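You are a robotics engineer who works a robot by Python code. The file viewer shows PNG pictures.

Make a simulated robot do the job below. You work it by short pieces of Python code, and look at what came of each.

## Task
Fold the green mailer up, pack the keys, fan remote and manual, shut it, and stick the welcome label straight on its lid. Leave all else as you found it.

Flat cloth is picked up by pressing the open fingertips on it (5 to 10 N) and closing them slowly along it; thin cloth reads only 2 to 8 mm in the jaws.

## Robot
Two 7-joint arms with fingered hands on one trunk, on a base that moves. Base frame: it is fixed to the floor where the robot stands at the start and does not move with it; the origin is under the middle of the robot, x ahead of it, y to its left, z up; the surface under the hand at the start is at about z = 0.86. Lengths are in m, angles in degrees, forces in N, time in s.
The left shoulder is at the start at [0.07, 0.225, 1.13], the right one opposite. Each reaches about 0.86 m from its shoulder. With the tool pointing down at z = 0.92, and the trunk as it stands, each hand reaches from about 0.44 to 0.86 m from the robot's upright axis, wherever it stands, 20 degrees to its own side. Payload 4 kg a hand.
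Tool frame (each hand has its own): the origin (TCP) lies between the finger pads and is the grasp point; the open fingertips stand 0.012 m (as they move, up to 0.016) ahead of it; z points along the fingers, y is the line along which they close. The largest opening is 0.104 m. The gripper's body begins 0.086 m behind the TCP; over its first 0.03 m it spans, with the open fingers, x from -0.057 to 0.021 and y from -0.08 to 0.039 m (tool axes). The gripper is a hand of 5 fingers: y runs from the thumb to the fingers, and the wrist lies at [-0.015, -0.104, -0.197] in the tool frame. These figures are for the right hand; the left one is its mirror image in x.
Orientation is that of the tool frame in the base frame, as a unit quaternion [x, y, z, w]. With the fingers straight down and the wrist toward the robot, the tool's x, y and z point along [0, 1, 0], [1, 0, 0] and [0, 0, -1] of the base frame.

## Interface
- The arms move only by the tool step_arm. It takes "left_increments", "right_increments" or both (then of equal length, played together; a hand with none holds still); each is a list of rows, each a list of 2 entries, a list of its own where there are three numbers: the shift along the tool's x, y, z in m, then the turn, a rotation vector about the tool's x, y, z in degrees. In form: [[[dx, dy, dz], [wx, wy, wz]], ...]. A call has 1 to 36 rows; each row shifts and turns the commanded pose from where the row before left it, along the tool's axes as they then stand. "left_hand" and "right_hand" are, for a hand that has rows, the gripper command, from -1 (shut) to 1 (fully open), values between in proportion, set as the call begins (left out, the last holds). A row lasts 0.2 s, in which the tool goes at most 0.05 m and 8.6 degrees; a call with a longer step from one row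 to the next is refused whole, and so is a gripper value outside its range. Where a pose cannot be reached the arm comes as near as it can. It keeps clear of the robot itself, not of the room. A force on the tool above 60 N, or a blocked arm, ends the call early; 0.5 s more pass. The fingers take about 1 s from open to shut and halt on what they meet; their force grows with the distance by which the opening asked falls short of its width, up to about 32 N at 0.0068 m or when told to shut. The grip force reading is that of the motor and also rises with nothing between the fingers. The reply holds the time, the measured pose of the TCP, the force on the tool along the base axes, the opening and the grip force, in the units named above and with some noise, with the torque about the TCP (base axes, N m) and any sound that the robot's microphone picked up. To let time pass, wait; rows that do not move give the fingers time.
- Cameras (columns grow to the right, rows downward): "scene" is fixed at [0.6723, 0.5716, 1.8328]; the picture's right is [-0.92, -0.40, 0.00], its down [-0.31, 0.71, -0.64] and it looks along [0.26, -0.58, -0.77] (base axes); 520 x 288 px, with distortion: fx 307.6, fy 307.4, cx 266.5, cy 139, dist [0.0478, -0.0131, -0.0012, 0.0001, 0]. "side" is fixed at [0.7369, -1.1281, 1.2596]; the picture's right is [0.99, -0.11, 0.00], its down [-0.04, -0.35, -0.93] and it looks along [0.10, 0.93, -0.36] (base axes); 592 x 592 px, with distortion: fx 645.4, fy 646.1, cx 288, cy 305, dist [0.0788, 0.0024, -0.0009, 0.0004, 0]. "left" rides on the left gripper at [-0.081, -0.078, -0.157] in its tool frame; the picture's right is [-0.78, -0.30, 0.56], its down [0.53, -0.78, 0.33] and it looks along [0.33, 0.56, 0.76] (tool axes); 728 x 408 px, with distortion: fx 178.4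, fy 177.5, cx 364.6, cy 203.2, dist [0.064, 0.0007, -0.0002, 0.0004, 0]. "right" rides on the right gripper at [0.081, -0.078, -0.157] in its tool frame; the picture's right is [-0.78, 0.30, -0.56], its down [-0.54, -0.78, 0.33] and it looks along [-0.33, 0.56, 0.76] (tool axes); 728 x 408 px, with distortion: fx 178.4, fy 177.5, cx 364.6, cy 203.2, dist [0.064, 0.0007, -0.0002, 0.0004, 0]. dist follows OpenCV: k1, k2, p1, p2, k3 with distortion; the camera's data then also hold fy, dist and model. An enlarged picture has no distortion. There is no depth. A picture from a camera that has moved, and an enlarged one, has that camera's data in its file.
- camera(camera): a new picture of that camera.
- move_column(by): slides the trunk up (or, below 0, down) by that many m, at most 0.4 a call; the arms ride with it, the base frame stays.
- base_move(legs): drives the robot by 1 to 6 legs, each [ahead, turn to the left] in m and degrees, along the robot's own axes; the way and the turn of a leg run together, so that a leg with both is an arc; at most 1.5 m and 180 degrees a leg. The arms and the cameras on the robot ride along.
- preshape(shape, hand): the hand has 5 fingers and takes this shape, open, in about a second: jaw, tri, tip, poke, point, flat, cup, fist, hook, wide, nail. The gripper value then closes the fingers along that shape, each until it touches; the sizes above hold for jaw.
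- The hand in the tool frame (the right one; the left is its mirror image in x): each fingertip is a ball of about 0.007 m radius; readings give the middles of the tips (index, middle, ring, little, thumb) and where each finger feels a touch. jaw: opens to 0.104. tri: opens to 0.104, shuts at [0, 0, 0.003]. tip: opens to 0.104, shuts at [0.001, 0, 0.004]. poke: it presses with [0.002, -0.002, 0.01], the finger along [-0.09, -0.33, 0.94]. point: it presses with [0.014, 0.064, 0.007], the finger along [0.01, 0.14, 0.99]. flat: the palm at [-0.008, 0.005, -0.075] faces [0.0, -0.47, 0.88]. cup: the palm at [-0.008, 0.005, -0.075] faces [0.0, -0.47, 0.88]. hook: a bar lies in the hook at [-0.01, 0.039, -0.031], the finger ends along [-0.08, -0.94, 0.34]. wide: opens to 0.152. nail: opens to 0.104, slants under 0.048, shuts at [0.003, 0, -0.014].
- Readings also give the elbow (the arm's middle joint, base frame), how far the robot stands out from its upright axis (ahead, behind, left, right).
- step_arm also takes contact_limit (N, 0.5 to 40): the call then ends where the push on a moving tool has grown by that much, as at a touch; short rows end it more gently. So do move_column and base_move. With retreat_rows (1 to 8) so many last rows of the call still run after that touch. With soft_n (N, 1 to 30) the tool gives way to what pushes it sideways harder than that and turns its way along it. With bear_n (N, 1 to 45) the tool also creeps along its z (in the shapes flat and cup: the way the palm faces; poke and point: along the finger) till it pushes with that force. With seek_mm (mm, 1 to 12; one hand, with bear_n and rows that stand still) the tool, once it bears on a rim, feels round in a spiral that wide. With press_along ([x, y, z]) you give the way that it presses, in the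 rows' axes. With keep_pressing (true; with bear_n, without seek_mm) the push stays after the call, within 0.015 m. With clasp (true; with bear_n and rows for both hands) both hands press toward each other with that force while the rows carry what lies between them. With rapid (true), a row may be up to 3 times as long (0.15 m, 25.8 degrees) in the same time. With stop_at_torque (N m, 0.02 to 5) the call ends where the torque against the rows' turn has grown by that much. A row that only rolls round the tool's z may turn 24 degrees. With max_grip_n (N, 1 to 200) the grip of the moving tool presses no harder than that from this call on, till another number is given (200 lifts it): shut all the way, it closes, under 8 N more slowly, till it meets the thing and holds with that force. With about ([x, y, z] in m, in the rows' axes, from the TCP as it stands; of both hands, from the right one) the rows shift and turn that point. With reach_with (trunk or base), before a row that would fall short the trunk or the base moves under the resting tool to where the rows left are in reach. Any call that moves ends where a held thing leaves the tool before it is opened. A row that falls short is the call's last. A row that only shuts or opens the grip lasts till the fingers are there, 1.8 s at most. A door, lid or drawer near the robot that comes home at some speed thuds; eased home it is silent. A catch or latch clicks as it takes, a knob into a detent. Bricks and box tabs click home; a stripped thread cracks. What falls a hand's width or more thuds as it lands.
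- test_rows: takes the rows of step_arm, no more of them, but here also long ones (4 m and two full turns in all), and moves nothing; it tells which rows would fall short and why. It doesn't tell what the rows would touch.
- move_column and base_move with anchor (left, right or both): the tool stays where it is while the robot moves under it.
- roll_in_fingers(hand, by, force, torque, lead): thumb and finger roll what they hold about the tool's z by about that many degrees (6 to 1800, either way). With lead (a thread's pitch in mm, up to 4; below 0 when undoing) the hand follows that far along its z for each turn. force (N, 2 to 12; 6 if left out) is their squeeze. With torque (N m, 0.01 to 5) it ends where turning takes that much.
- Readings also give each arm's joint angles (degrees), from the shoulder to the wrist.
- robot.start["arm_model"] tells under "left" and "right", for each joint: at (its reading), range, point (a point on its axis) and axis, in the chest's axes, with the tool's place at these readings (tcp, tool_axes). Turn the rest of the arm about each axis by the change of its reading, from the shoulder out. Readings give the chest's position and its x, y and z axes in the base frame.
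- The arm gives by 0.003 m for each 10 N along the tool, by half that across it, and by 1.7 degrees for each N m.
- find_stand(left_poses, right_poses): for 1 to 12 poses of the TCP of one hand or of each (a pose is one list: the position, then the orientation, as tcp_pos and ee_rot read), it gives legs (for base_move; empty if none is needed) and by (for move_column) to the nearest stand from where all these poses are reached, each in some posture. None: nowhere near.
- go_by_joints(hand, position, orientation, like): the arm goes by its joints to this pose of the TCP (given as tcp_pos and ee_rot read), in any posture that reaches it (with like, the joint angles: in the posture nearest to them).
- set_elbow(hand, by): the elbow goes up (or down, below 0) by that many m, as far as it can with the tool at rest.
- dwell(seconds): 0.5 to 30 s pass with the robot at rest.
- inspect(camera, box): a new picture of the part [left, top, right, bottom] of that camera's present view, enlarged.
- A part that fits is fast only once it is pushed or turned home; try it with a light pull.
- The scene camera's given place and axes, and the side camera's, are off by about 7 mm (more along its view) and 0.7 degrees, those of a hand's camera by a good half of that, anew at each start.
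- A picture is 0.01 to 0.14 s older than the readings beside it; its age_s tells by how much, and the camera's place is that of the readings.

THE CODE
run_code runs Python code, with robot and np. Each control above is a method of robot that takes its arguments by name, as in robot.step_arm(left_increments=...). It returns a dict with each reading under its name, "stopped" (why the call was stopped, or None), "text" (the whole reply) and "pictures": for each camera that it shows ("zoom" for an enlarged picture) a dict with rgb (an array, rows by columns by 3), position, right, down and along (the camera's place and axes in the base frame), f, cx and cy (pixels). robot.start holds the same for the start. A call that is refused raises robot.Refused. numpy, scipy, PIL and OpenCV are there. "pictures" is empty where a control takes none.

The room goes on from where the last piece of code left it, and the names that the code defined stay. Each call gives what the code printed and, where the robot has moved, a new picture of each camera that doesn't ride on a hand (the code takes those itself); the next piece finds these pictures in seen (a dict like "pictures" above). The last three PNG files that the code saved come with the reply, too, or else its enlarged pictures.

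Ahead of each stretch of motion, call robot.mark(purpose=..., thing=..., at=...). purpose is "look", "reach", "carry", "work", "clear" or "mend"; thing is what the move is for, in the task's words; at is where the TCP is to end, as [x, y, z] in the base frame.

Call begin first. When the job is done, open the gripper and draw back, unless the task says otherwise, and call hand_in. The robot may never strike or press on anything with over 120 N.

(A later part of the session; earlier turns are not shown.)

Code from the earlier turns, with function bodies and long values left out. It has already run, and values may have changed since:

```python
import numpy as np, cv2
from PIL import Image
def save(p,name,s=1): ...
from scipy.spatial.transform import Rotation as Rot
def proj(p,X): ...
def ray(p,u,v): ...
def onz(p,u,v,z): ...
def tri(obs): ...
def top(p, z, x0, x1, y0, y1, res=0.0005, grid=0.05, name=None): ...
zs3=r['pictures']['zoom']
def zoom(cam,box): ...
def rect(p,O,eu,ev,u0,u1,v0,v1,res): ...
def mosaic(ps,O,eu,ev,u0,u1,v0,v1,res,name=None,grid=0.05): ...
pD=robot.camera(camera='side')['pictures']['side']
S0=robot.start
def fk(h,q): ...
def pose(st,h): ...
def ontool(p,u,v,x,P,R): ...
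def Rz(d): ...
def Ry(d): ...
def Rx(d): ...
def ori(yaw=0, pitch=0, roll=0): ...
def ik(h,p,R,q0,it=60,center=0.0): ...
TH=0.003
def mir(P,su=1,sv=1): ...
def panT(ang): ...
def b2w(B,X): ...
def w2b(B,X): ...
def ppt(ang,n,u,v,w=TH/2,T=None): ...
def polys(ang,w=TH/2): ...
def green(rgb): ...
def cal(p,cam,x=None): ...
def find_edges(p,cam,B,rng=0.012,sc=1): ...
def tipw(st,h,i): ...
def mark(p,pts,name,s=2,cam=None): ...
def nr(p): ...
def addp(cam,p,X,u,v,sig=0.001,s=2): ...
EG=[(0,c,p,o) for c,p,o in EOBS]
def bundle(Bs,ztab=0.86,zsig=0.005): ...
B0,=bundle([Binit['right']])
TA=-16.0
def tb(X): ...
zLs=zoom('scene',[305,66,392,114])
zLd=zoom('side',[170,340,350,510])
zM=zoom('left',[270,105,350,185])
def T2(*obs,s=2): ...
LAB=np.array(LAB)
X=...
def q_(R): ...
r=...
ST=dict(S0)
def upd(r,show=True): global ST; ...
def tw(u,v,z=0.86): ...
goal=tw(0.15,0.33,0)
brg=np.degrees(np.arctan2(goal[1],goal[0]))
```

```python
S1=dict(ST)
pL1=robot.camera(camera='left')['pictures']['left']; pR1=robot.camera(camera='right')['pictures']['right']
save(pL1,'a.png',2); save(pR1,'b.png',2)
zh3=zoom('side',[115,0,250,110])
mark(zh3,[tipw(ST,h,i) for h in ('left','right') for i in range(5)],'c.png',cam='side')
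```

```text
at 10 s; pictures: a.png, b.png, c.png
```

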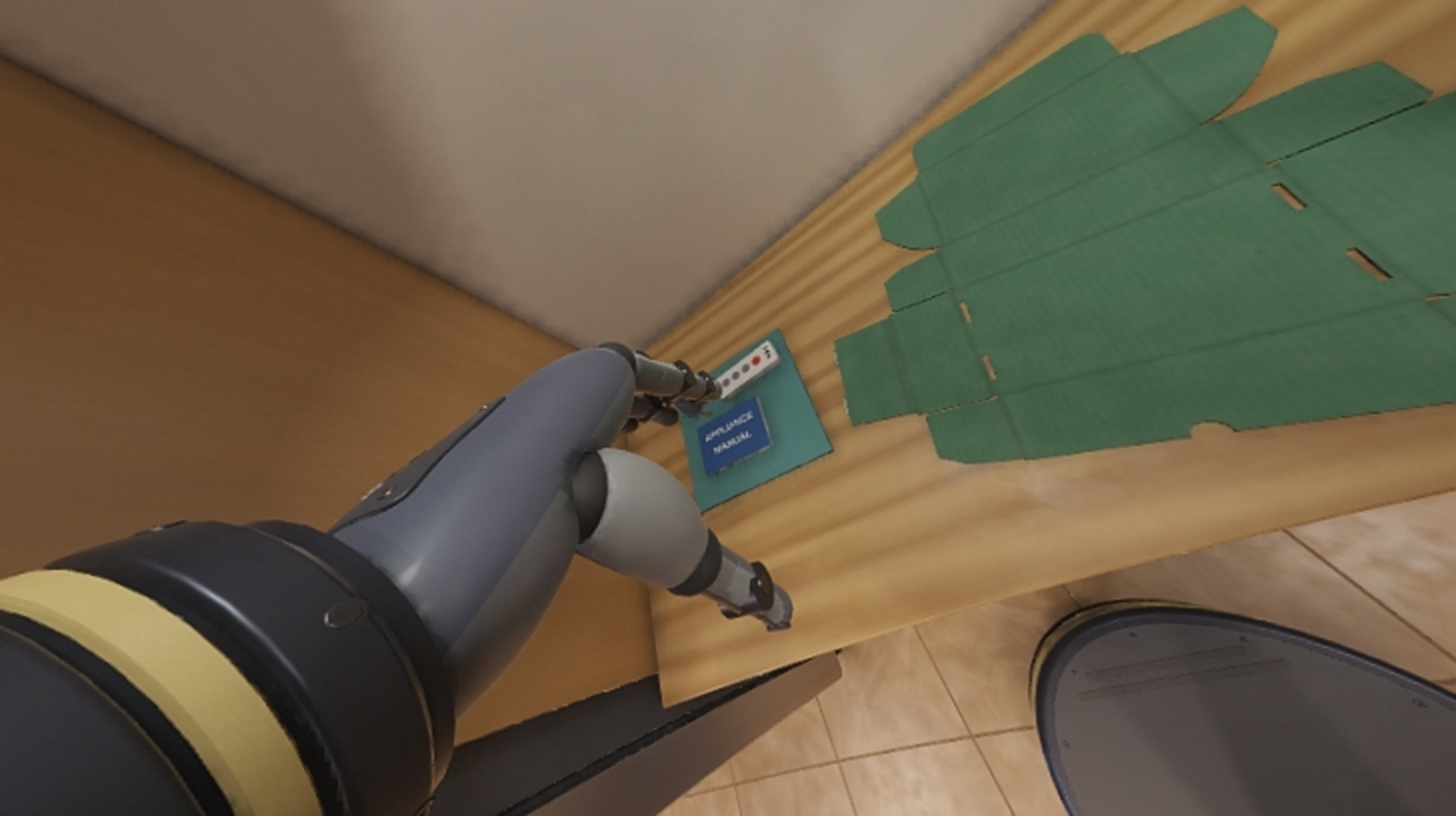

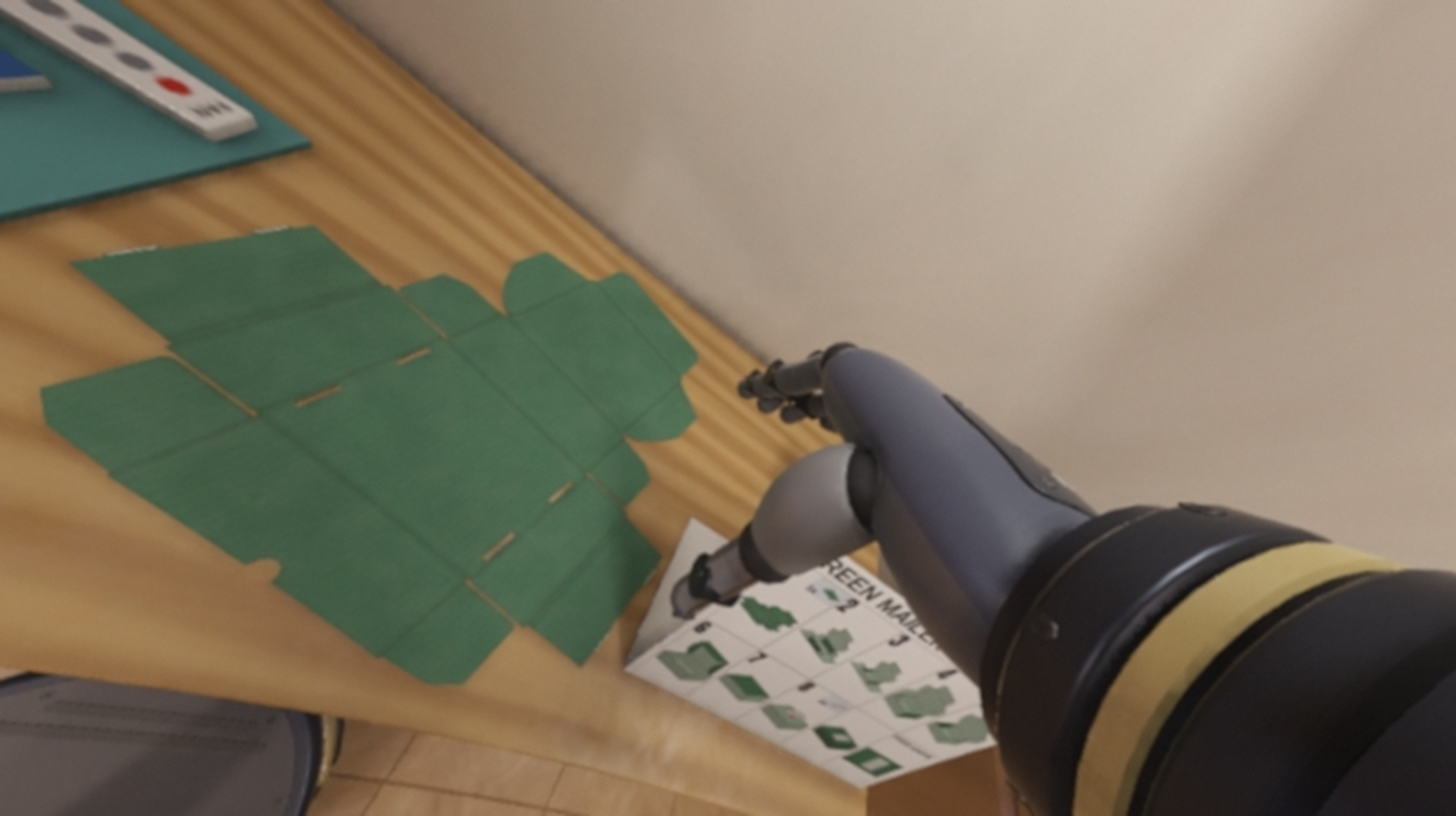

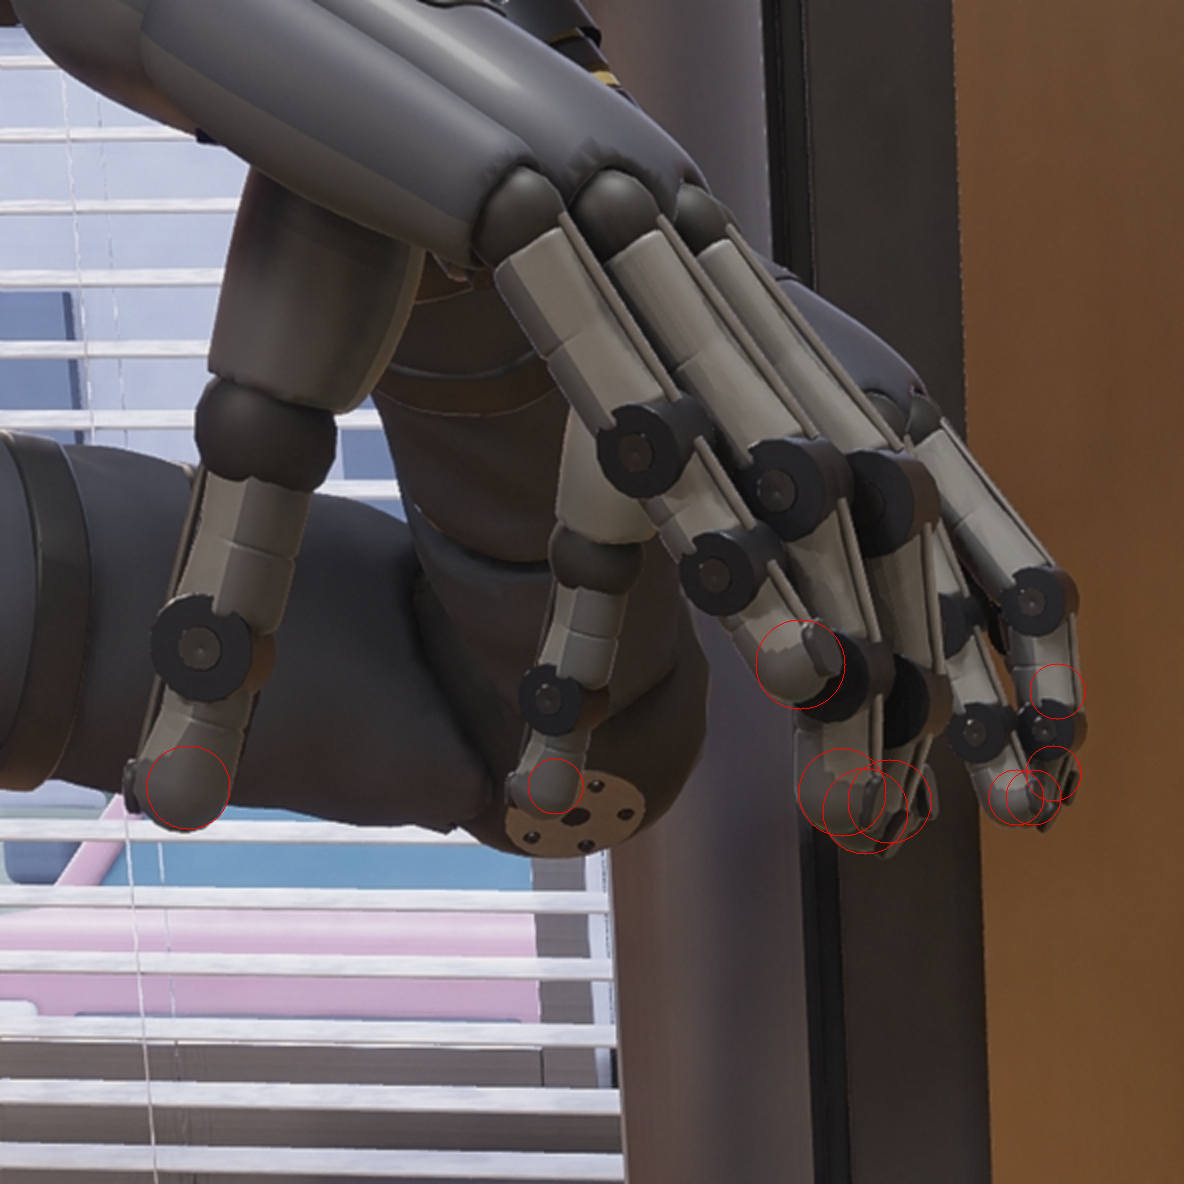

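```python
for cam,bs in (('left',[[410,110,600,240],[430,0,650,140],[560,20,728,220]]),('right',[[10,100,230,250],[190,115,360,260],[100,230,340,350]])):
    for b in bs:
        p=zoom(cam,b); EG.append((0,cam,nr(p),find_edges(p,cam,B0,rng=0.008)))
addp('side',zh3,tipw(S1,'right',4),186,785,0.001); addp('side',zh3,tipw(S1,'left',4),551,786,0.001); addp('side',zh3,tipw(S1,'left',0),1013,797,0.001); addp('side',zh3,tipw(S1,'right',3),797,660,0.001)
B0,=bundle([B0]); B=B0.copy()
def slerp(Ra,Rb,t): return Ra@Rot.from_rotvec(t*Rot.from_matrix(Ra.T@Rb).as_rotvec()).as_matrix()
def angd(Ra,Rb): return np.degrees(np.linalg.norm(Rot.from_matrix(Ra.T@Rb).as_rotvec()))
def dense(start,wps,ds=0.035,da=7.5,n=None,smooth=0):
    W=[start]+list(wps); c=[max(np.linalg.norm(b[0]-a[0])/ds,angd(a[1],b[1])/da,1e-6) for a,b in zip(W,W[1:])]
    if smooth:
        cs=np.r_[0,np.cumsum(c)]; N=n or int(np.ceil(cs[-1])); out=[]
        for s in np.linspace(0,cs[-1],N+1)[1:]:
            i=min(np.searchsorted(cs,s,side='left')-1,len(c)-1); t=(s-cs[i])/c[i]
            out.append((W[i][0]*(1-t)+W[i+1][0]*t,slerp(W[i][1],W[i+1][1],t)))
        P=np.array([start[0]]+[o[0] for o in out])
        for _ in range(smooth-1): P[1:-1]=0.25*P[:-2]+0.5*P[1:-1]+0.25*P[2:]
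        return [(P[i+1],out[i][1]) for i in range(len(out))]
    out=[]
    for a,b,k in zip(W,W[1:],c):
        k=int(np.ceil(k-1e-9))
        for t in np.arange(1,k+1)/k: out.append((a[0]*(1-t)+b[0]*t,slerp(a[1],b[1],t)))
    return out
def torows(start,seq):
    rows=[]; p,R=start
    for p2,R2 in seq:
        rows.append([(R.T@(p2-p)).round(5).tolist(),np.degrees(Rot.from_matrix(R.T@R2).as_rotvec()).round(3).tolist()]); p,R=p2,R2
    return rows
def brief(r):
    s='t=%.1f stopped=%s'%(r['time_s'],r['stopped'])
    print(s)
    for l in r['text'].split('\n'):
        k=l.split(':')[0]
        if k in ('time_s','trunk travel left (down, up)','robot x, y, heading','stands out','chest position','chest axes') or k.endswith(('_tcp_pos','_ee_rot','_elbow','_shape','_moment','_fingertips','_gripper_width','_grasp_force','_wrist_force','joint angles')): continue
        print('  ',l)
    for h in ('left','right'):
        P,R=pose(ST,h); print('  ',h,ST[h+'_shape'],'box',w2b(B,P),'F',(np.array(ST[h+'_wrist_force'])@Rz(B[3])).round(1),'w',ST[h+'_gripper_width'],'g',ST[h+'_grasp_force'],'q',np.round(ST[h+'_joint angles']).astype(int))
def go(left=None,right=None,ds=0.035,da=7.5,smooth=0,still=0,test=False,quiet=False,**kw):
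    seq={h:dense(pose(ST,h),w,ds,da,smooth=smooth) for h,w in (('left',left),('right',right)) if w is not None}
    n=max(len(s) for s in seq.values())
    if smooth: seq={h:dense(pose(ST,h),w,ds,da,n=n,smooth=smooth) for h,w in (('left',left),('right',right)) if w is not None}
    args={}
    for h,s in seq.items():
        rows=torows(pose(ST,h),s); rows+=[[[0,0,0],[0,0,0]]]*(n+still-len(rows)); args[h+'_increments']=rows
    if test:
        r=robot.test_rows(**args); print(n,'rows:',r['text']); return r
    r=robot.step_arm(**args,**kw); upd(r,False)
    if not quiet: brief(r)
    return r
def bp(u,v,w,yaw=0,pitch=0,roll=0,Bx=None,tip=None):
    Bx=B if Bx is None else Bx; R=Rz(Bx[3])@ori(yaw,pitch,roll); p=b2w(Bx,[u,v,w])
    if tip is not None: p=p-R@np.array(tip)
    return p,R
wl=[bp(0.0,0.09,0.12,-70),bp(0.005,0.05,0.03,-90)]
go(left=wl,smooth=2,test=True)
```

```text
scene [-0.0067 -0.0052  0.0097  0.195  -0.0973 -0.0746]
side [-0.0001 -0.0012  0.0071 -0.2082 -0.0222  0.0357]
left [ 0.002  -0.0017  0.0057 -0.0674 -0.307   0.0838]
right [-0.0004 -0.002  -0.0033 -0.1344  0.1821 -0.2286]
z 0.8587984760398938 0.0006599746118184456 scale 0.9988691786533294 0.0011175662699116717 rms 0.4892169393517659 pt res [ 1.2  0.5 -0.1  0.3  0.3 -0.9  1.  -1.3  0.9 -0.5  1.1 -0.  -0.1 -0.  -0.8  0.4 -0.2 -0.3  0.1 -0.7 -0.3 -0.7  0.4 -1.3 -0.   0.2 -0.1 -0.2 -0.5 -0.1 -0.2
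  0.5]
[array([  0.7493,   0.0162,   0.8588, -32.4396])] [0.0006 0.0006 0.0668]
15 rows: every row is in reach
left fingertips at the last pose, as now bent (base frame): [[0.743, 0.01, 0.884], [0.757, 0.0, 0.883], [0.771, -0.01, 0.887], [0.785, -0.015, 0.906], [0.811, 0.106, 0.886]]
at 10 s; pictures: scene, side, 064_zoom.png, 065_zoom.png, 066_zoom.png
```

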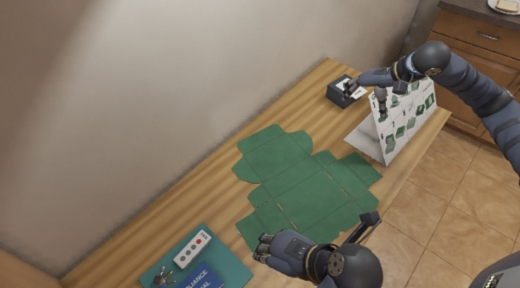

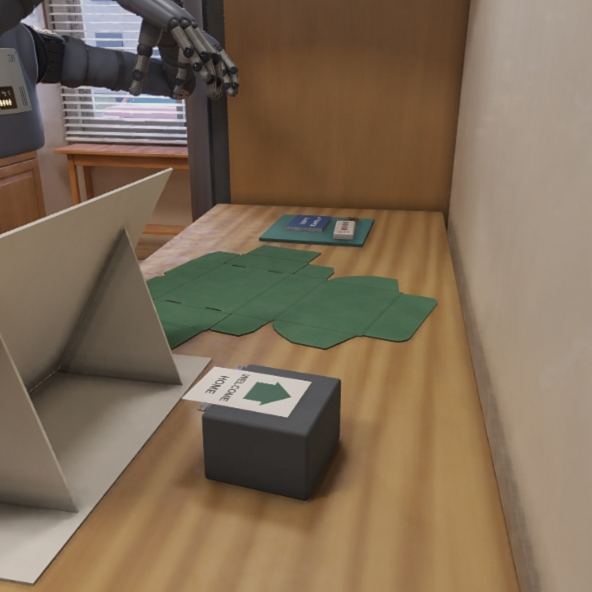

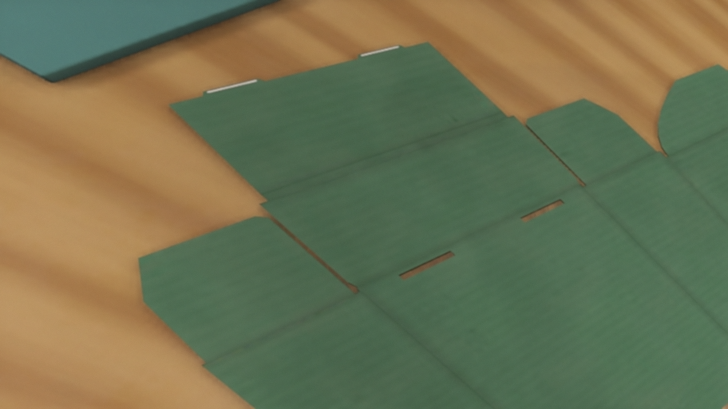

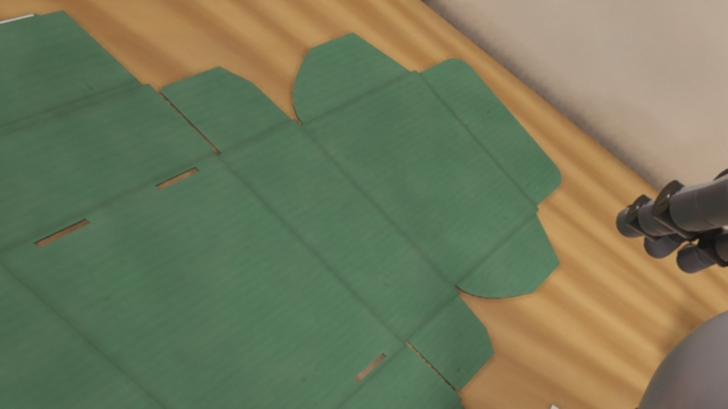

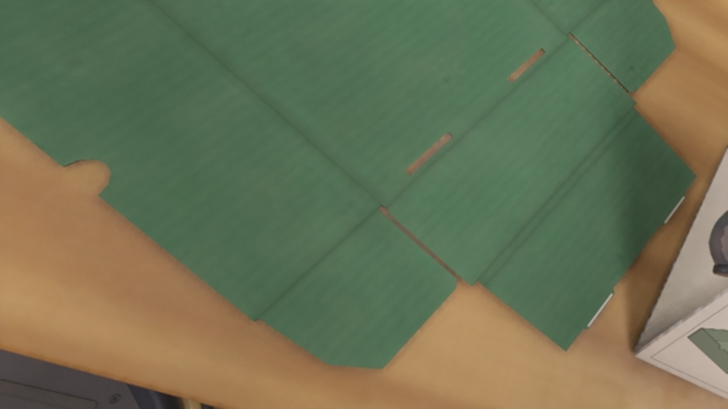

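```python
robot.mark(purpose='reach',thing='green mailer',at=bp(0.005,0.05,0.014)[0].tolist())
go(left=[bp(0.0,0.09,0.12,-70),bp(0.005,0.05,0.025,-90,0.6)],smooth=2)
go(left=[bp(0.005,0.05,0.008,-90,0.6)],ds=0.003,contact_limit=3)
print(ST['left_fingertips'])
```

```text
t=13.3 stopped=None
   left joints allow a turn about the tool's z of: [10.0, -150.0]
   left jaw box [0.0054 0.0494 0.0246] F [0.3 0.4 0.2] w 0.1035 g 0.0 q [ 66  -4 -67  34  94 -74 -79]
   right jaw box [ 0.0233 -0.1566  0.3527] F [-0.2  0.9  0.3] w 0.1036 g 0.0 q [  79   55  -46  109 -113  100 -139]
t=14.7 stopped=stopped in row 5 (left hand): the force on the tool changed by as much as was asked; the commanded pose now lies on the row's line, as far along as the tool got
   left_touch: [-, [0.0091, 0.062, 0.0117], -, -, -]
   left joints allow a turn about the tool's z of: [0.0, -160.0]
   stopped in row 5 (left hand): the force on the tool changed by as much as was asked; the commanded pose now lies on the row's line, as far along as the tool got
   left jaw box [0.0036 0.0498 0.0153] F [0.3 0.4 1.8] w 0.1035 g 0.1 q [ 66  -4 -70  33  97 -72 -81]
   right jaw box [ 0.0226 -0.1569  0.3502] F [ 0.1 -0.8 -0.5] w 0.1036 g 0.1 q [  79   55  -46  109 -113  100 -139]
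[[-0.0062, 0.0579, 0.0035], [0.0107, 0.0579, 0.0043], [0.0277, 0.0592, -0.0004], [0.0425, 0.0572, -0.0189], [0.0001, -0.0587, 0.0019]]
at 15 s; pictures: scene, side
```

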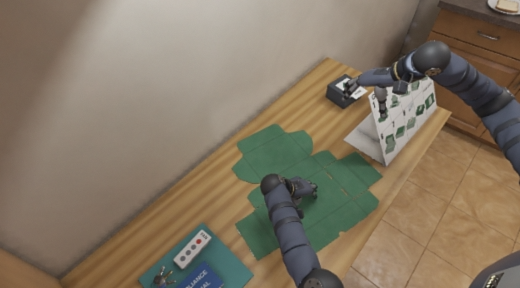

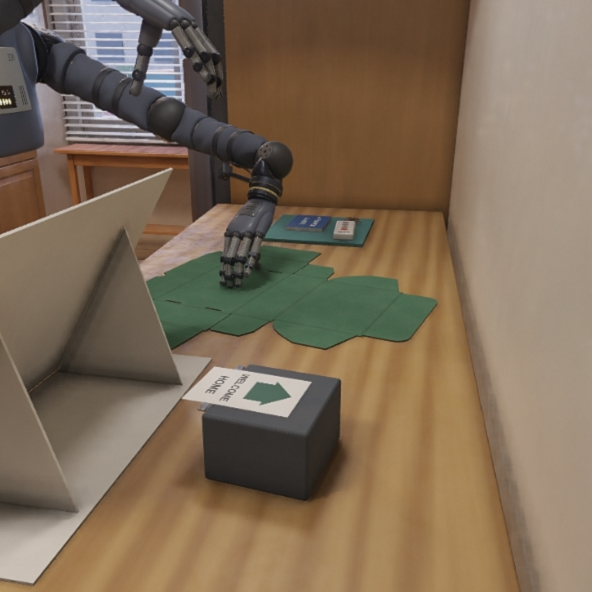

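```python
B[2]=0.860; B0[2]=0.860
def Bt(u,v,a): p=tw(u,v); return np.array([p[0],p[1],0.860,TA+a])
w0=w2b(B,pose(ST,'left')[0])[2]
Bs=[Bt(0.70,0.226,-12),Bt(0.66,0.235,-3),Bt(0.620,0.255,0)]
wl=[bp(0.0036,0.0498,w0,-90,1.0,Bx=b) for b in Bs]
robot.mark(purpose='carry',thing='green mailer',at=wl[-1][0].tolist())
go(left=[bp(0.0036,0.0498,w0,-90,1.0)],still=2,bear_n=8,quiet=True); print(ST.get('left_touch'),ST['left_wrist_force'])
w0=w2b(B,pose(ST,'left')[0])[2]
wl=[bp(0.0036,0.0498,w0,-90,1.0,Bx=b) for b in Bs]
go(left=wl,ds=0.012,da=2.0,smooth=2,bear_n=8,keep_pressing=True)
def overlay(p,cam,Bx,ang,name=None,s=2,hands=False):
    im=cv2.resize(np.asarray(p['rgb']),None,fx=s,fy=s,interpolation=cv2.INTER_CUBIC); pc=cal(p,cam)
    for n,P in polys(ang,TH/2).items():
        Q=np.concatenate([np.linspace(a,b,8) for a,b in zip(P,np.roll(P,-1,0))])
        uv=(proj(pc,b2w(Bx,Q))+.5)*s-.5
        for a,b in zip(uv,uv[1:]):
            if np.isfinite(a).all() and np.isfinite(b).all() and abs(a).max()<5000 and abs(b).max()<5000: cv2.line(im,tuple(np.round(a*8).astype(int).tolist()),tuple(np.round(b*8).astype(int).tolist()),(255,60,60),1,cv2.LINE_AA,3)
    if name: Image.fromarray(im).save(name)
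    return im
overlay(zoom('scene',[200,130,400,288]),'scene',Bs[-1],{},'a.png')
```

```text
[None, [0.0079, 0.0632, 0.0109], None, None, [-0.0002, -0.0599, 0.0095]] [-0.6, 1.9, 6.3]
t=18.3 stopped=None
   left_still pressing with: 8
   left_touch: [-, [0.0083, 0.0614, 0.0118], -, -, [0.0, -0.0596, 0.0093]]
   left joints allow a turn about the tool's z of: [140.0, -130.0]
   left jaw box [-0.1086  0.0535  0.0127] F [ 2.2 -0.7  6.9] w 0.0982 g 0.1 q [ 56  22 -75  88  80 -57 -36]
   right jaw box [ 0.0217 -0.1563  0.3503] F [-0.  -0.7 -0.6] w 0.1036 g 0.0 q [  79   55  -46  109 -113  100 -139]
at 18 s; pictures: scene, side, a.png
```

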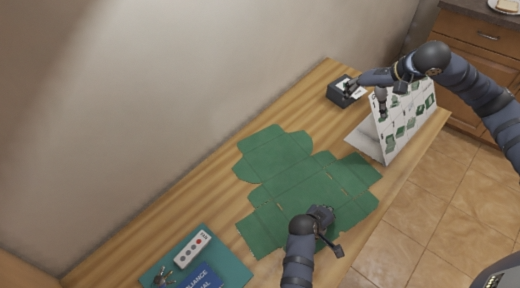

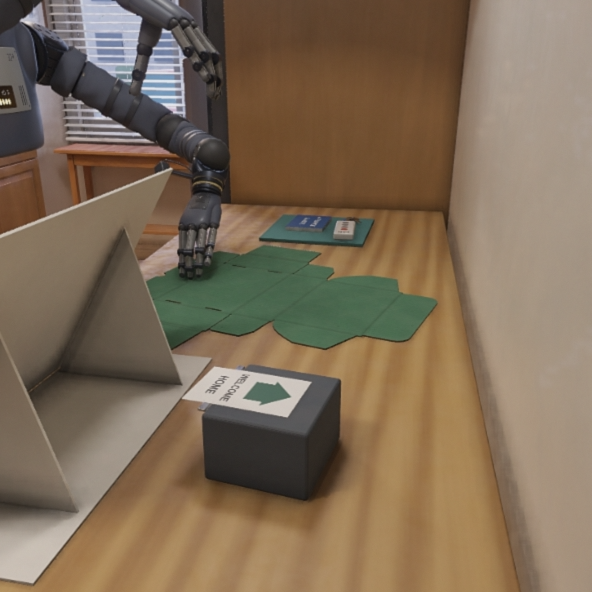

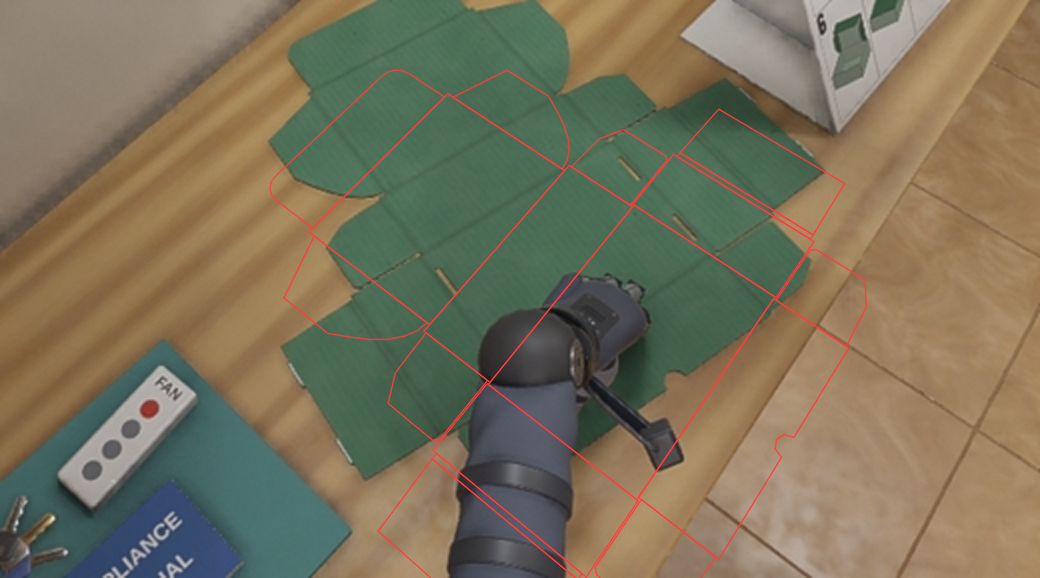

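```python
overlay(zoom('scene',[200,110,400,288]),'scene',B0,{},'a.png')
def chest(st=None):
    st=st or ST; return np.array(st['chest position']),np.array(st['chest axes']).T
def ikw(h,p,R,q0=None,center=0.1):
    c,C=chest(); return ik(h,C.T@(p-c),C.T@R,ST[h+'_joint angles'] if q0 is None else q0,center=center)
def fkw(h,q):
    c,C=chest(); t,T,pts,axs=fk(h,q); return c+C@t,C@T,c+pts@C.T
print(fkw('right',ST['right_joint angles'])[0],ST['right_tcp_pos'])
tgt=bp(-0.14,-0.075,0.16,0,0)
q,e,m,el=ikw('right',*tgt,q0=[60,30,-60,110,40,-95,60]); print(q,e,m)
q0=np.array(ST['right_joint angles'])
for t in np.linspace(0,1,11):
    p,R,pts=fkw('right',q0*(1-t)+q*t); print(round(t,1),tb(p),tb(pts[5]),tb(pts[3]),tb(p+R@[0.081,-0.078,-0.157]))
```

```text
[ 0.6852 -0.1283  1.2109] [0.6838, -0.1274, 1.2103]
[  71.1501   45.6583  -79.2781  140.7691   42.9002 -108.814   101.6648] 7.694849741870813e-05 3.230920821586068
0.0 [0.694  0.0655 1.2109] [0.5899 0.0485 1.4081] [ 0.4256 -0.1437  1.2276] [0.6146 0.145  1.3679]
0.1 [0.6775 0.1935 1.2218] [0.5867 0.0726 1.3866] [ 0.4299 -0.1398  1.223 ] [0.6108 0.1761 1.4022]
0.2 [0.6355 0.29   1.2695] [0.581  0.0951 1.3649] [ 0.4339 -0.1359  1.2183] [0.6202 0.1755 1.4243]
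0.3 [0.6055 0.3372 1.3365] [0.5726 0.116  1.3433] [ 0.4377 -0.1319  1.2134] [0.6456 0.162  1.4072]
0.4 [0.6117 0.3423 1.3897] [0.5617 0.135  1.322 ] [ 0.4413 -0.1279  1.2084] [0.663  0.1613 1.346 ]
0.5 [0.6496 0.3261 1.3989] [0.5485 0.1521 1.3014] [ 0.4447 -0.1238  1.2034] [0.6452 0.1844 1.2679]
0.6 [0.6922 0.3067 1.3541] [0.5331 0.1671 1.2817] [ 0.4479 -0.1197  1.1982] [0.5923 0.2229 1.2117]
0.7 [0.7108 0.2897 1.2683] [0.5159 0.1799 1.2632] [ 0.4508 -0.1155  1.1929] [0.5341 0.2614 1.1957]
0.8 [0.6909 0.2701 1.1676] [0.4971 0.1905 1.2461] [ 0.4535 -0.1114  1.1876] [0.502  0.2888 1.2034]
0.9 [0.6357 0.2388 1.0782] [0.477  0.1989 1.2307] [ 0.456  -0.1072  1.1821] [0.5006 0.2996 1.2021]
1.0 [0.5603 0.1897 1.02  ] [0.4559 0.205  1.2172] [ 0.4583 -0.103   1.1766] [0.5085 0.2895 1.177 ]
at 18 s; pictures: a.png
```

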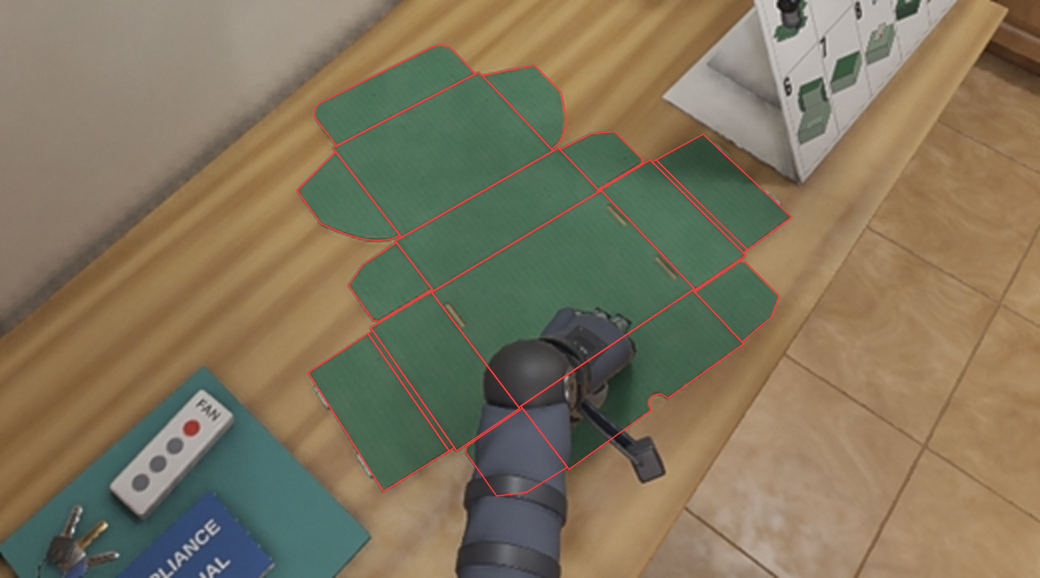

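```python
robot.mark(purpose='reach',thing='green mailer',at=bp(0.012,0.06,0.014)[0].tolist())
go(left=[bp(-0.09,0.054,0.03,-78,1),bp(0.0,0.06,0.03,-80,1),bp(0.012,0.06,0.017,-80,1)],smooth=2,ds=0.025,quiet=True,left_hand=0.6)
go(left=[bp(0.012,0.06,0.016,-80,1)],still=3,bear_n=6,keep_pressing=True)
tgt=bp(-0.14,-0.08,0.12,15,0)
q,e,m,el=ikw('right',*tgt,q0=[60,30,-60,110,40,-95,60]); print(q,e,m)
robot.mark(purpose='reach',thing='front wall of the green mailer',at=tgt[0].tolist())
try:
    r=robot.go_by_joints(hand='right',position=tgt[0].tolist(),orientation=q_(tgt[1]),like=q.tolist()); upd(r,False); brief(r)
    r=robot.preshape(shape='nail',hand='right'); upd(r)
except robot.Refused as ex: print('refused',ex)
```

```text
t=21.5 stopped=None
   left_mean force: [-2.2, 1.31, 6.27]
   left_still pressing with: 6
   left_touch: [-, [0.0096, 0.0515, 0.0116], -, -, [-0.0035, -0.0566, 0.0098]]
   right_mean force: [-0.14, 0.07, -0.05]
   left joints allow a turn about the tool's z of: [10.0, -140.0]
   left jaw box [0.0126 0.0592 0.0143] F [-2.3 -0.4  5.2] w 0.0835 g 0.1 q [ 64  -1 -68  40  92 -67 -69]
   right jaw box [ 0.0219 -0.1563  0.3507] F [-0.4 -0.1  0.4] w 0.1036 g 0.0 q [  79   55  -46  109 -113  100 -139]
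[ 51.0349  51.3136 -67.0606 140.996   31.1391 -96.684   78.5383] 4.6218752481552834e-05 3.004018787053326
t=27.1 stopped=None
   left_still pressing with: 6
   left_touch: [-, [0.0082, 0.0493, 0.0121], -, -, [-0.0047, -0.0549, 0.0106]]
   left jaw box [0.0141 0.0587 0.0133] F [-1.3  0.4  5.5] w 0.081 g 0.1 q [ 64  -1 -68  40  92 -67 -70]
   right jaw box [-0.1386 -0.0802  0.1201] F [ 0.7 -0.   0. ] w 0.1038 g 0.1 q [ 48  51 -64 141  30 -98  77]
time_s: 28.0
left_tcp_pos: [0.7922, 0.0575, 0.8739]
left_ee_rot: [0.981, -0.192, 0.0, 0.008]
left_wrist_force: [-1.8, 0.7, 8.0]
left_still pressing with: 6
left_moment: [-0.04, 0.0, 0.09]
left_gripper_width: 0.0856
left_grasp_force: 0.0
left_shape: jaw
left_fingertips: [[-0.0055, 0.0479, 0.004], [0.0108, 0.0494, 0.0042], [0.028, 0.049, -0.0003], [0.0425, 0.0501, -0.0152], [-0.0004, -0.05, 0.0029]]
left_touch: [-, [0.0091, 0.0491, 0.0126], -, -, [-0.003, -0.0559, 0.0102]]
left_joint angles: [64.3, -1.0, -67.7, 39.4, 91.9, -66.6, -69.3]
left_elbow: [0.6443, 0.3838, 1.1145]
right_tcp_pos: [0.5892, 0.0231, 0.9805]
right_ee_rot: [0.805, 0.593, 0.001, 0.001]
right_wrist_force: [-1.3, 0.3, 0.6]
right_moment: [-0.01, 0.01, -0.01]
right_gripper_width: 0.1016
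right_grasp_force: 0.1
right_shape: nail
right_fingertips: [[0.0001, 0.0557, 0.0029], [-0.0086, -0.0027, -0.0432], [-0.0252, -0.0076, -0.0511], [-0.0373, -0.0098, -0.0545], [0.0002, -0.0588, 0.0016]]
right_joint angles: [47.9, 50.6, -63.9, 141.1, 30.0, -97.6, 76.6]
right_elbow: [0.3476, -0.2321, 1.1074]
trunk travel left (down, up): [-0.746, 0.194]
robot x, y, heading: [0.2367, 0.2901, -14.7]
stands out: [0.676, 0.27, 0.308, 0.542]
chest position: [0.2339, 0.2859, 1.2513]
chest axes: [[0.9657, -0.2596, 0.001], [0.2596, 0.9657, 0.0002], [-0.001, 0.0, 1.0]]
at 28 s; pictures: scene, side
```

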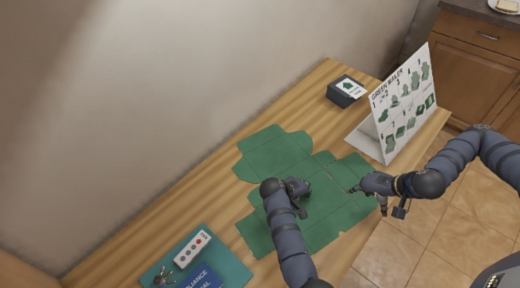

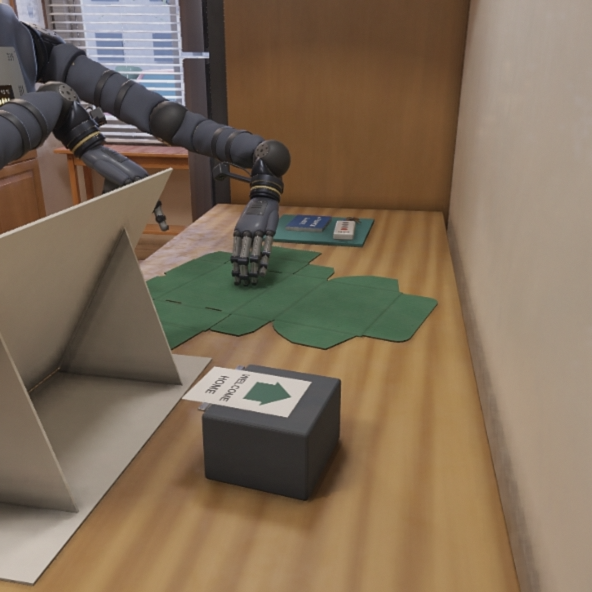

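```python
def gv(w): return float(np.clip(-1+2*w/0.104,-1,1))
go(right=[bp(-0.142,-0.08,0.045,12,0)],ds=0.015,right_hand=gv(0.04))
print(ST['right_fingertips'])
zr=zoom('right',[290,165,430,305]); mark(zr,[tipw(ST,'right',i) for i in (0,4)],'a.png',cam='right')
pl=robot.camera(camera='left')['pictures']['left']; save(pl,'b.png',2)
z=zoom('scene',[340,170,426,218]); mark(z,[tipw(ST,'right',i) for i in (0,4)],'c.png',cam='scene')
```

```text
t=29.7 stopped=None
   left_still pressing with: 6
   left_touch: [-, -, -, -, [-0.0012, -0.0561, 0.0112]]
   right joints allow a turn about the tool's z of: [30.0, -260.0]
   left jaw box [0.0144 0.0577 0.0139] F [ 0.5 -0.9  5.1] w 0.0852 g 0.2 q [ 64  -1 -68  40  92 -67 -69]
   right nail box [-0.1415 -0.0801  0.0454] F [ 0.1 -0.7  0.3] w 0.0341 g 0.0 q [ 40  50 -71 135  17 -91  81]
[[0.0019, 0.0204, -0.0168], [-0.0077, -0.0035, -0.0492], [-0.0252, -0.0072, -0.0569], [-0.0359, -0.0073, -0.0631], [0.0013, -0.0224, -0.0159]]
at 30 s; pictures: scene, side, a.png, b.png, c.png
```

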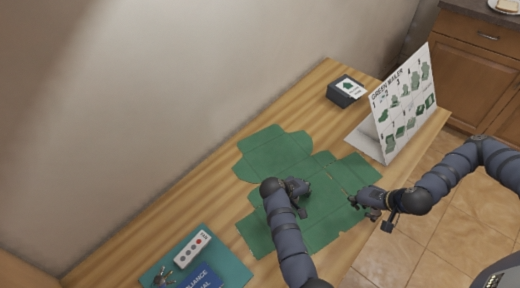

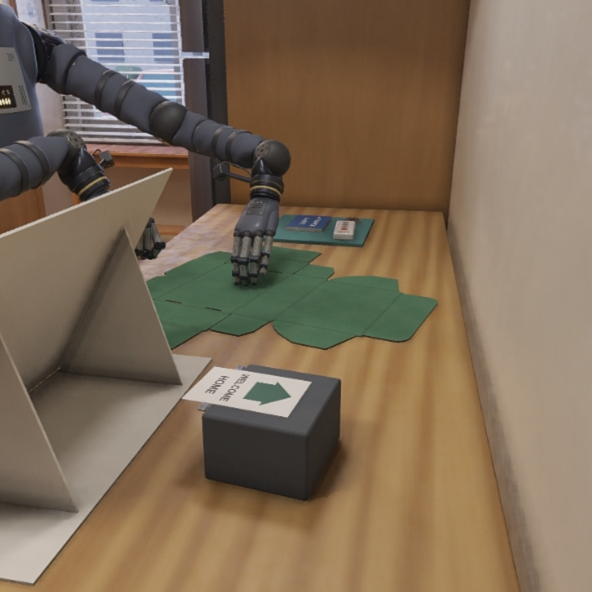

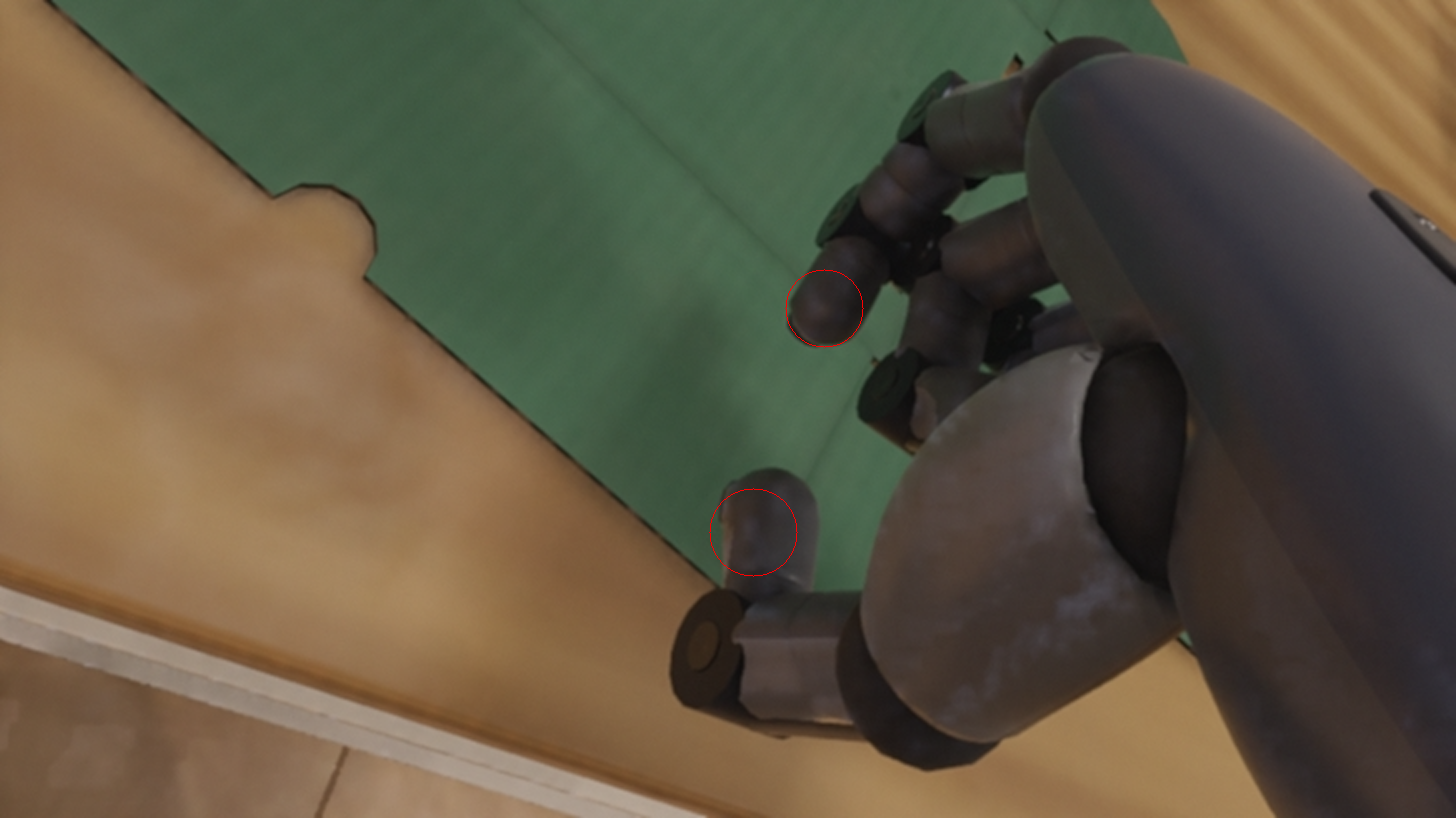

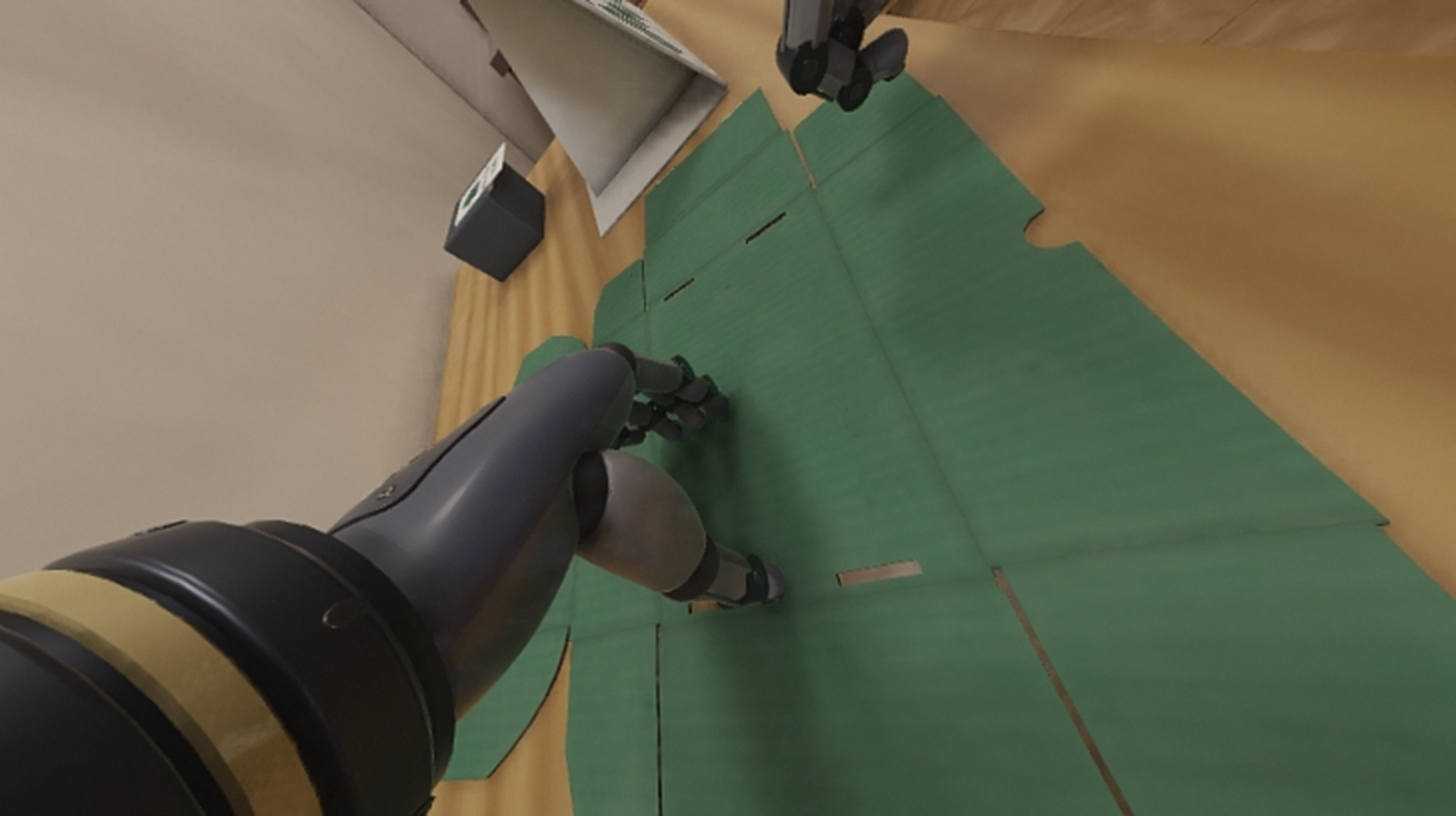

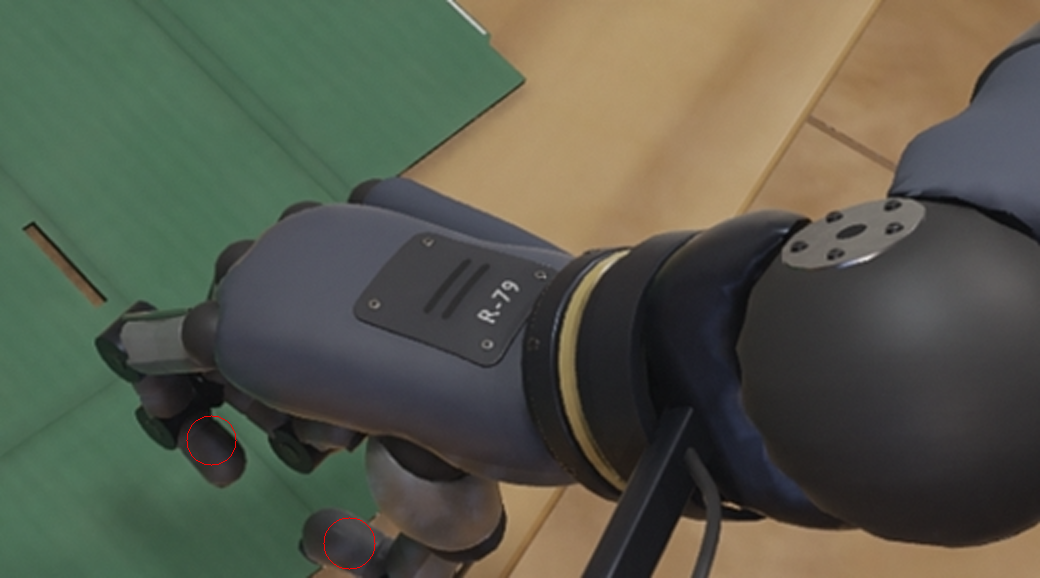

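```python
TT=np.array([0.0013,-0.021,-0.0155])
robot.mark(purpose='work',thing='front wall of the green mailer',at=bp(-0.165,-0.08,0.01,8,10,tip=TT)[0].tolist())
go(right=[bp(-0.166,-0.08,0.017,8,10,tip=TT)],ds=0.015,quiet=True)
go(right=[bp(-0.166,-0.08,0.003,8,10,tip=TT)],ds=0.002,contact_limit=2)
def tipsb(h): return np.array([w2b(B,tipw(ST,h,i)) for i in range(5)])
print(ST['right_fingertips']); print(tipsb('right'))
zr=zoom('right',[290,185,410,305]); mark(zr,[tipw(ST,'right',i) for i in (0,4)],'a.png',cam='right')
z=zoom('left',[370,10,500,90]); mark(z,[tipw(ST,'right',i) for i in (0,4)],'b.png',cam='left')
```

```text
t=32.6 stopped=stopped in row 5 (right hand): the force on the tool changed by as much as was asked; the commanded pose now lies on the row's line, as far along as the tool got
   left_still pressing with: 6
   left_touch: [-, [0.0074, 0.0502, 0.012], -, -, [-0.0033, -0.056, 0.0101]]
   right joints allow a turn about the tool's z of: [70.0, -310.0]
   stopped in row 5 (right hand): the force on the tool changed by as much as was asked; the commanded pose now lies on the row's line, as far along as the tool got
   left jaw box [0.0153 0.0562 0.0146] F [ 0.3 -0.7  6.6] w 0.083 g 0.0 q [ 64  -1 -67  39  92 -67 -70]
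   right nail box [-0.1437 -0.0764 -0.0006] F [-0.5 -0.9 -0.1] w 0.0405 g 0.1 q [ 32  47 -79 130  -7 -89  90]
[[0.0006, 0.0272, -0.0142], [-0.0086, -0.0042, -0.047], [-0.0258, -0.0078, -0.0554], [-0.0366, -0.0076, -0.0623], [0.0008, -0.0281, -0.0156]]
[[-0.1198 -0.0724  0.0181]
 [-0.1548 -0.0866  0.045 ]
 [-0.1574 -0.1043  0.0526]
 [-0.1569 -0.1151  0.0595]
 [-0.174  -0.0798  0.0099]]
at 33 s; pictures: scene, side, a.png, b.png
```

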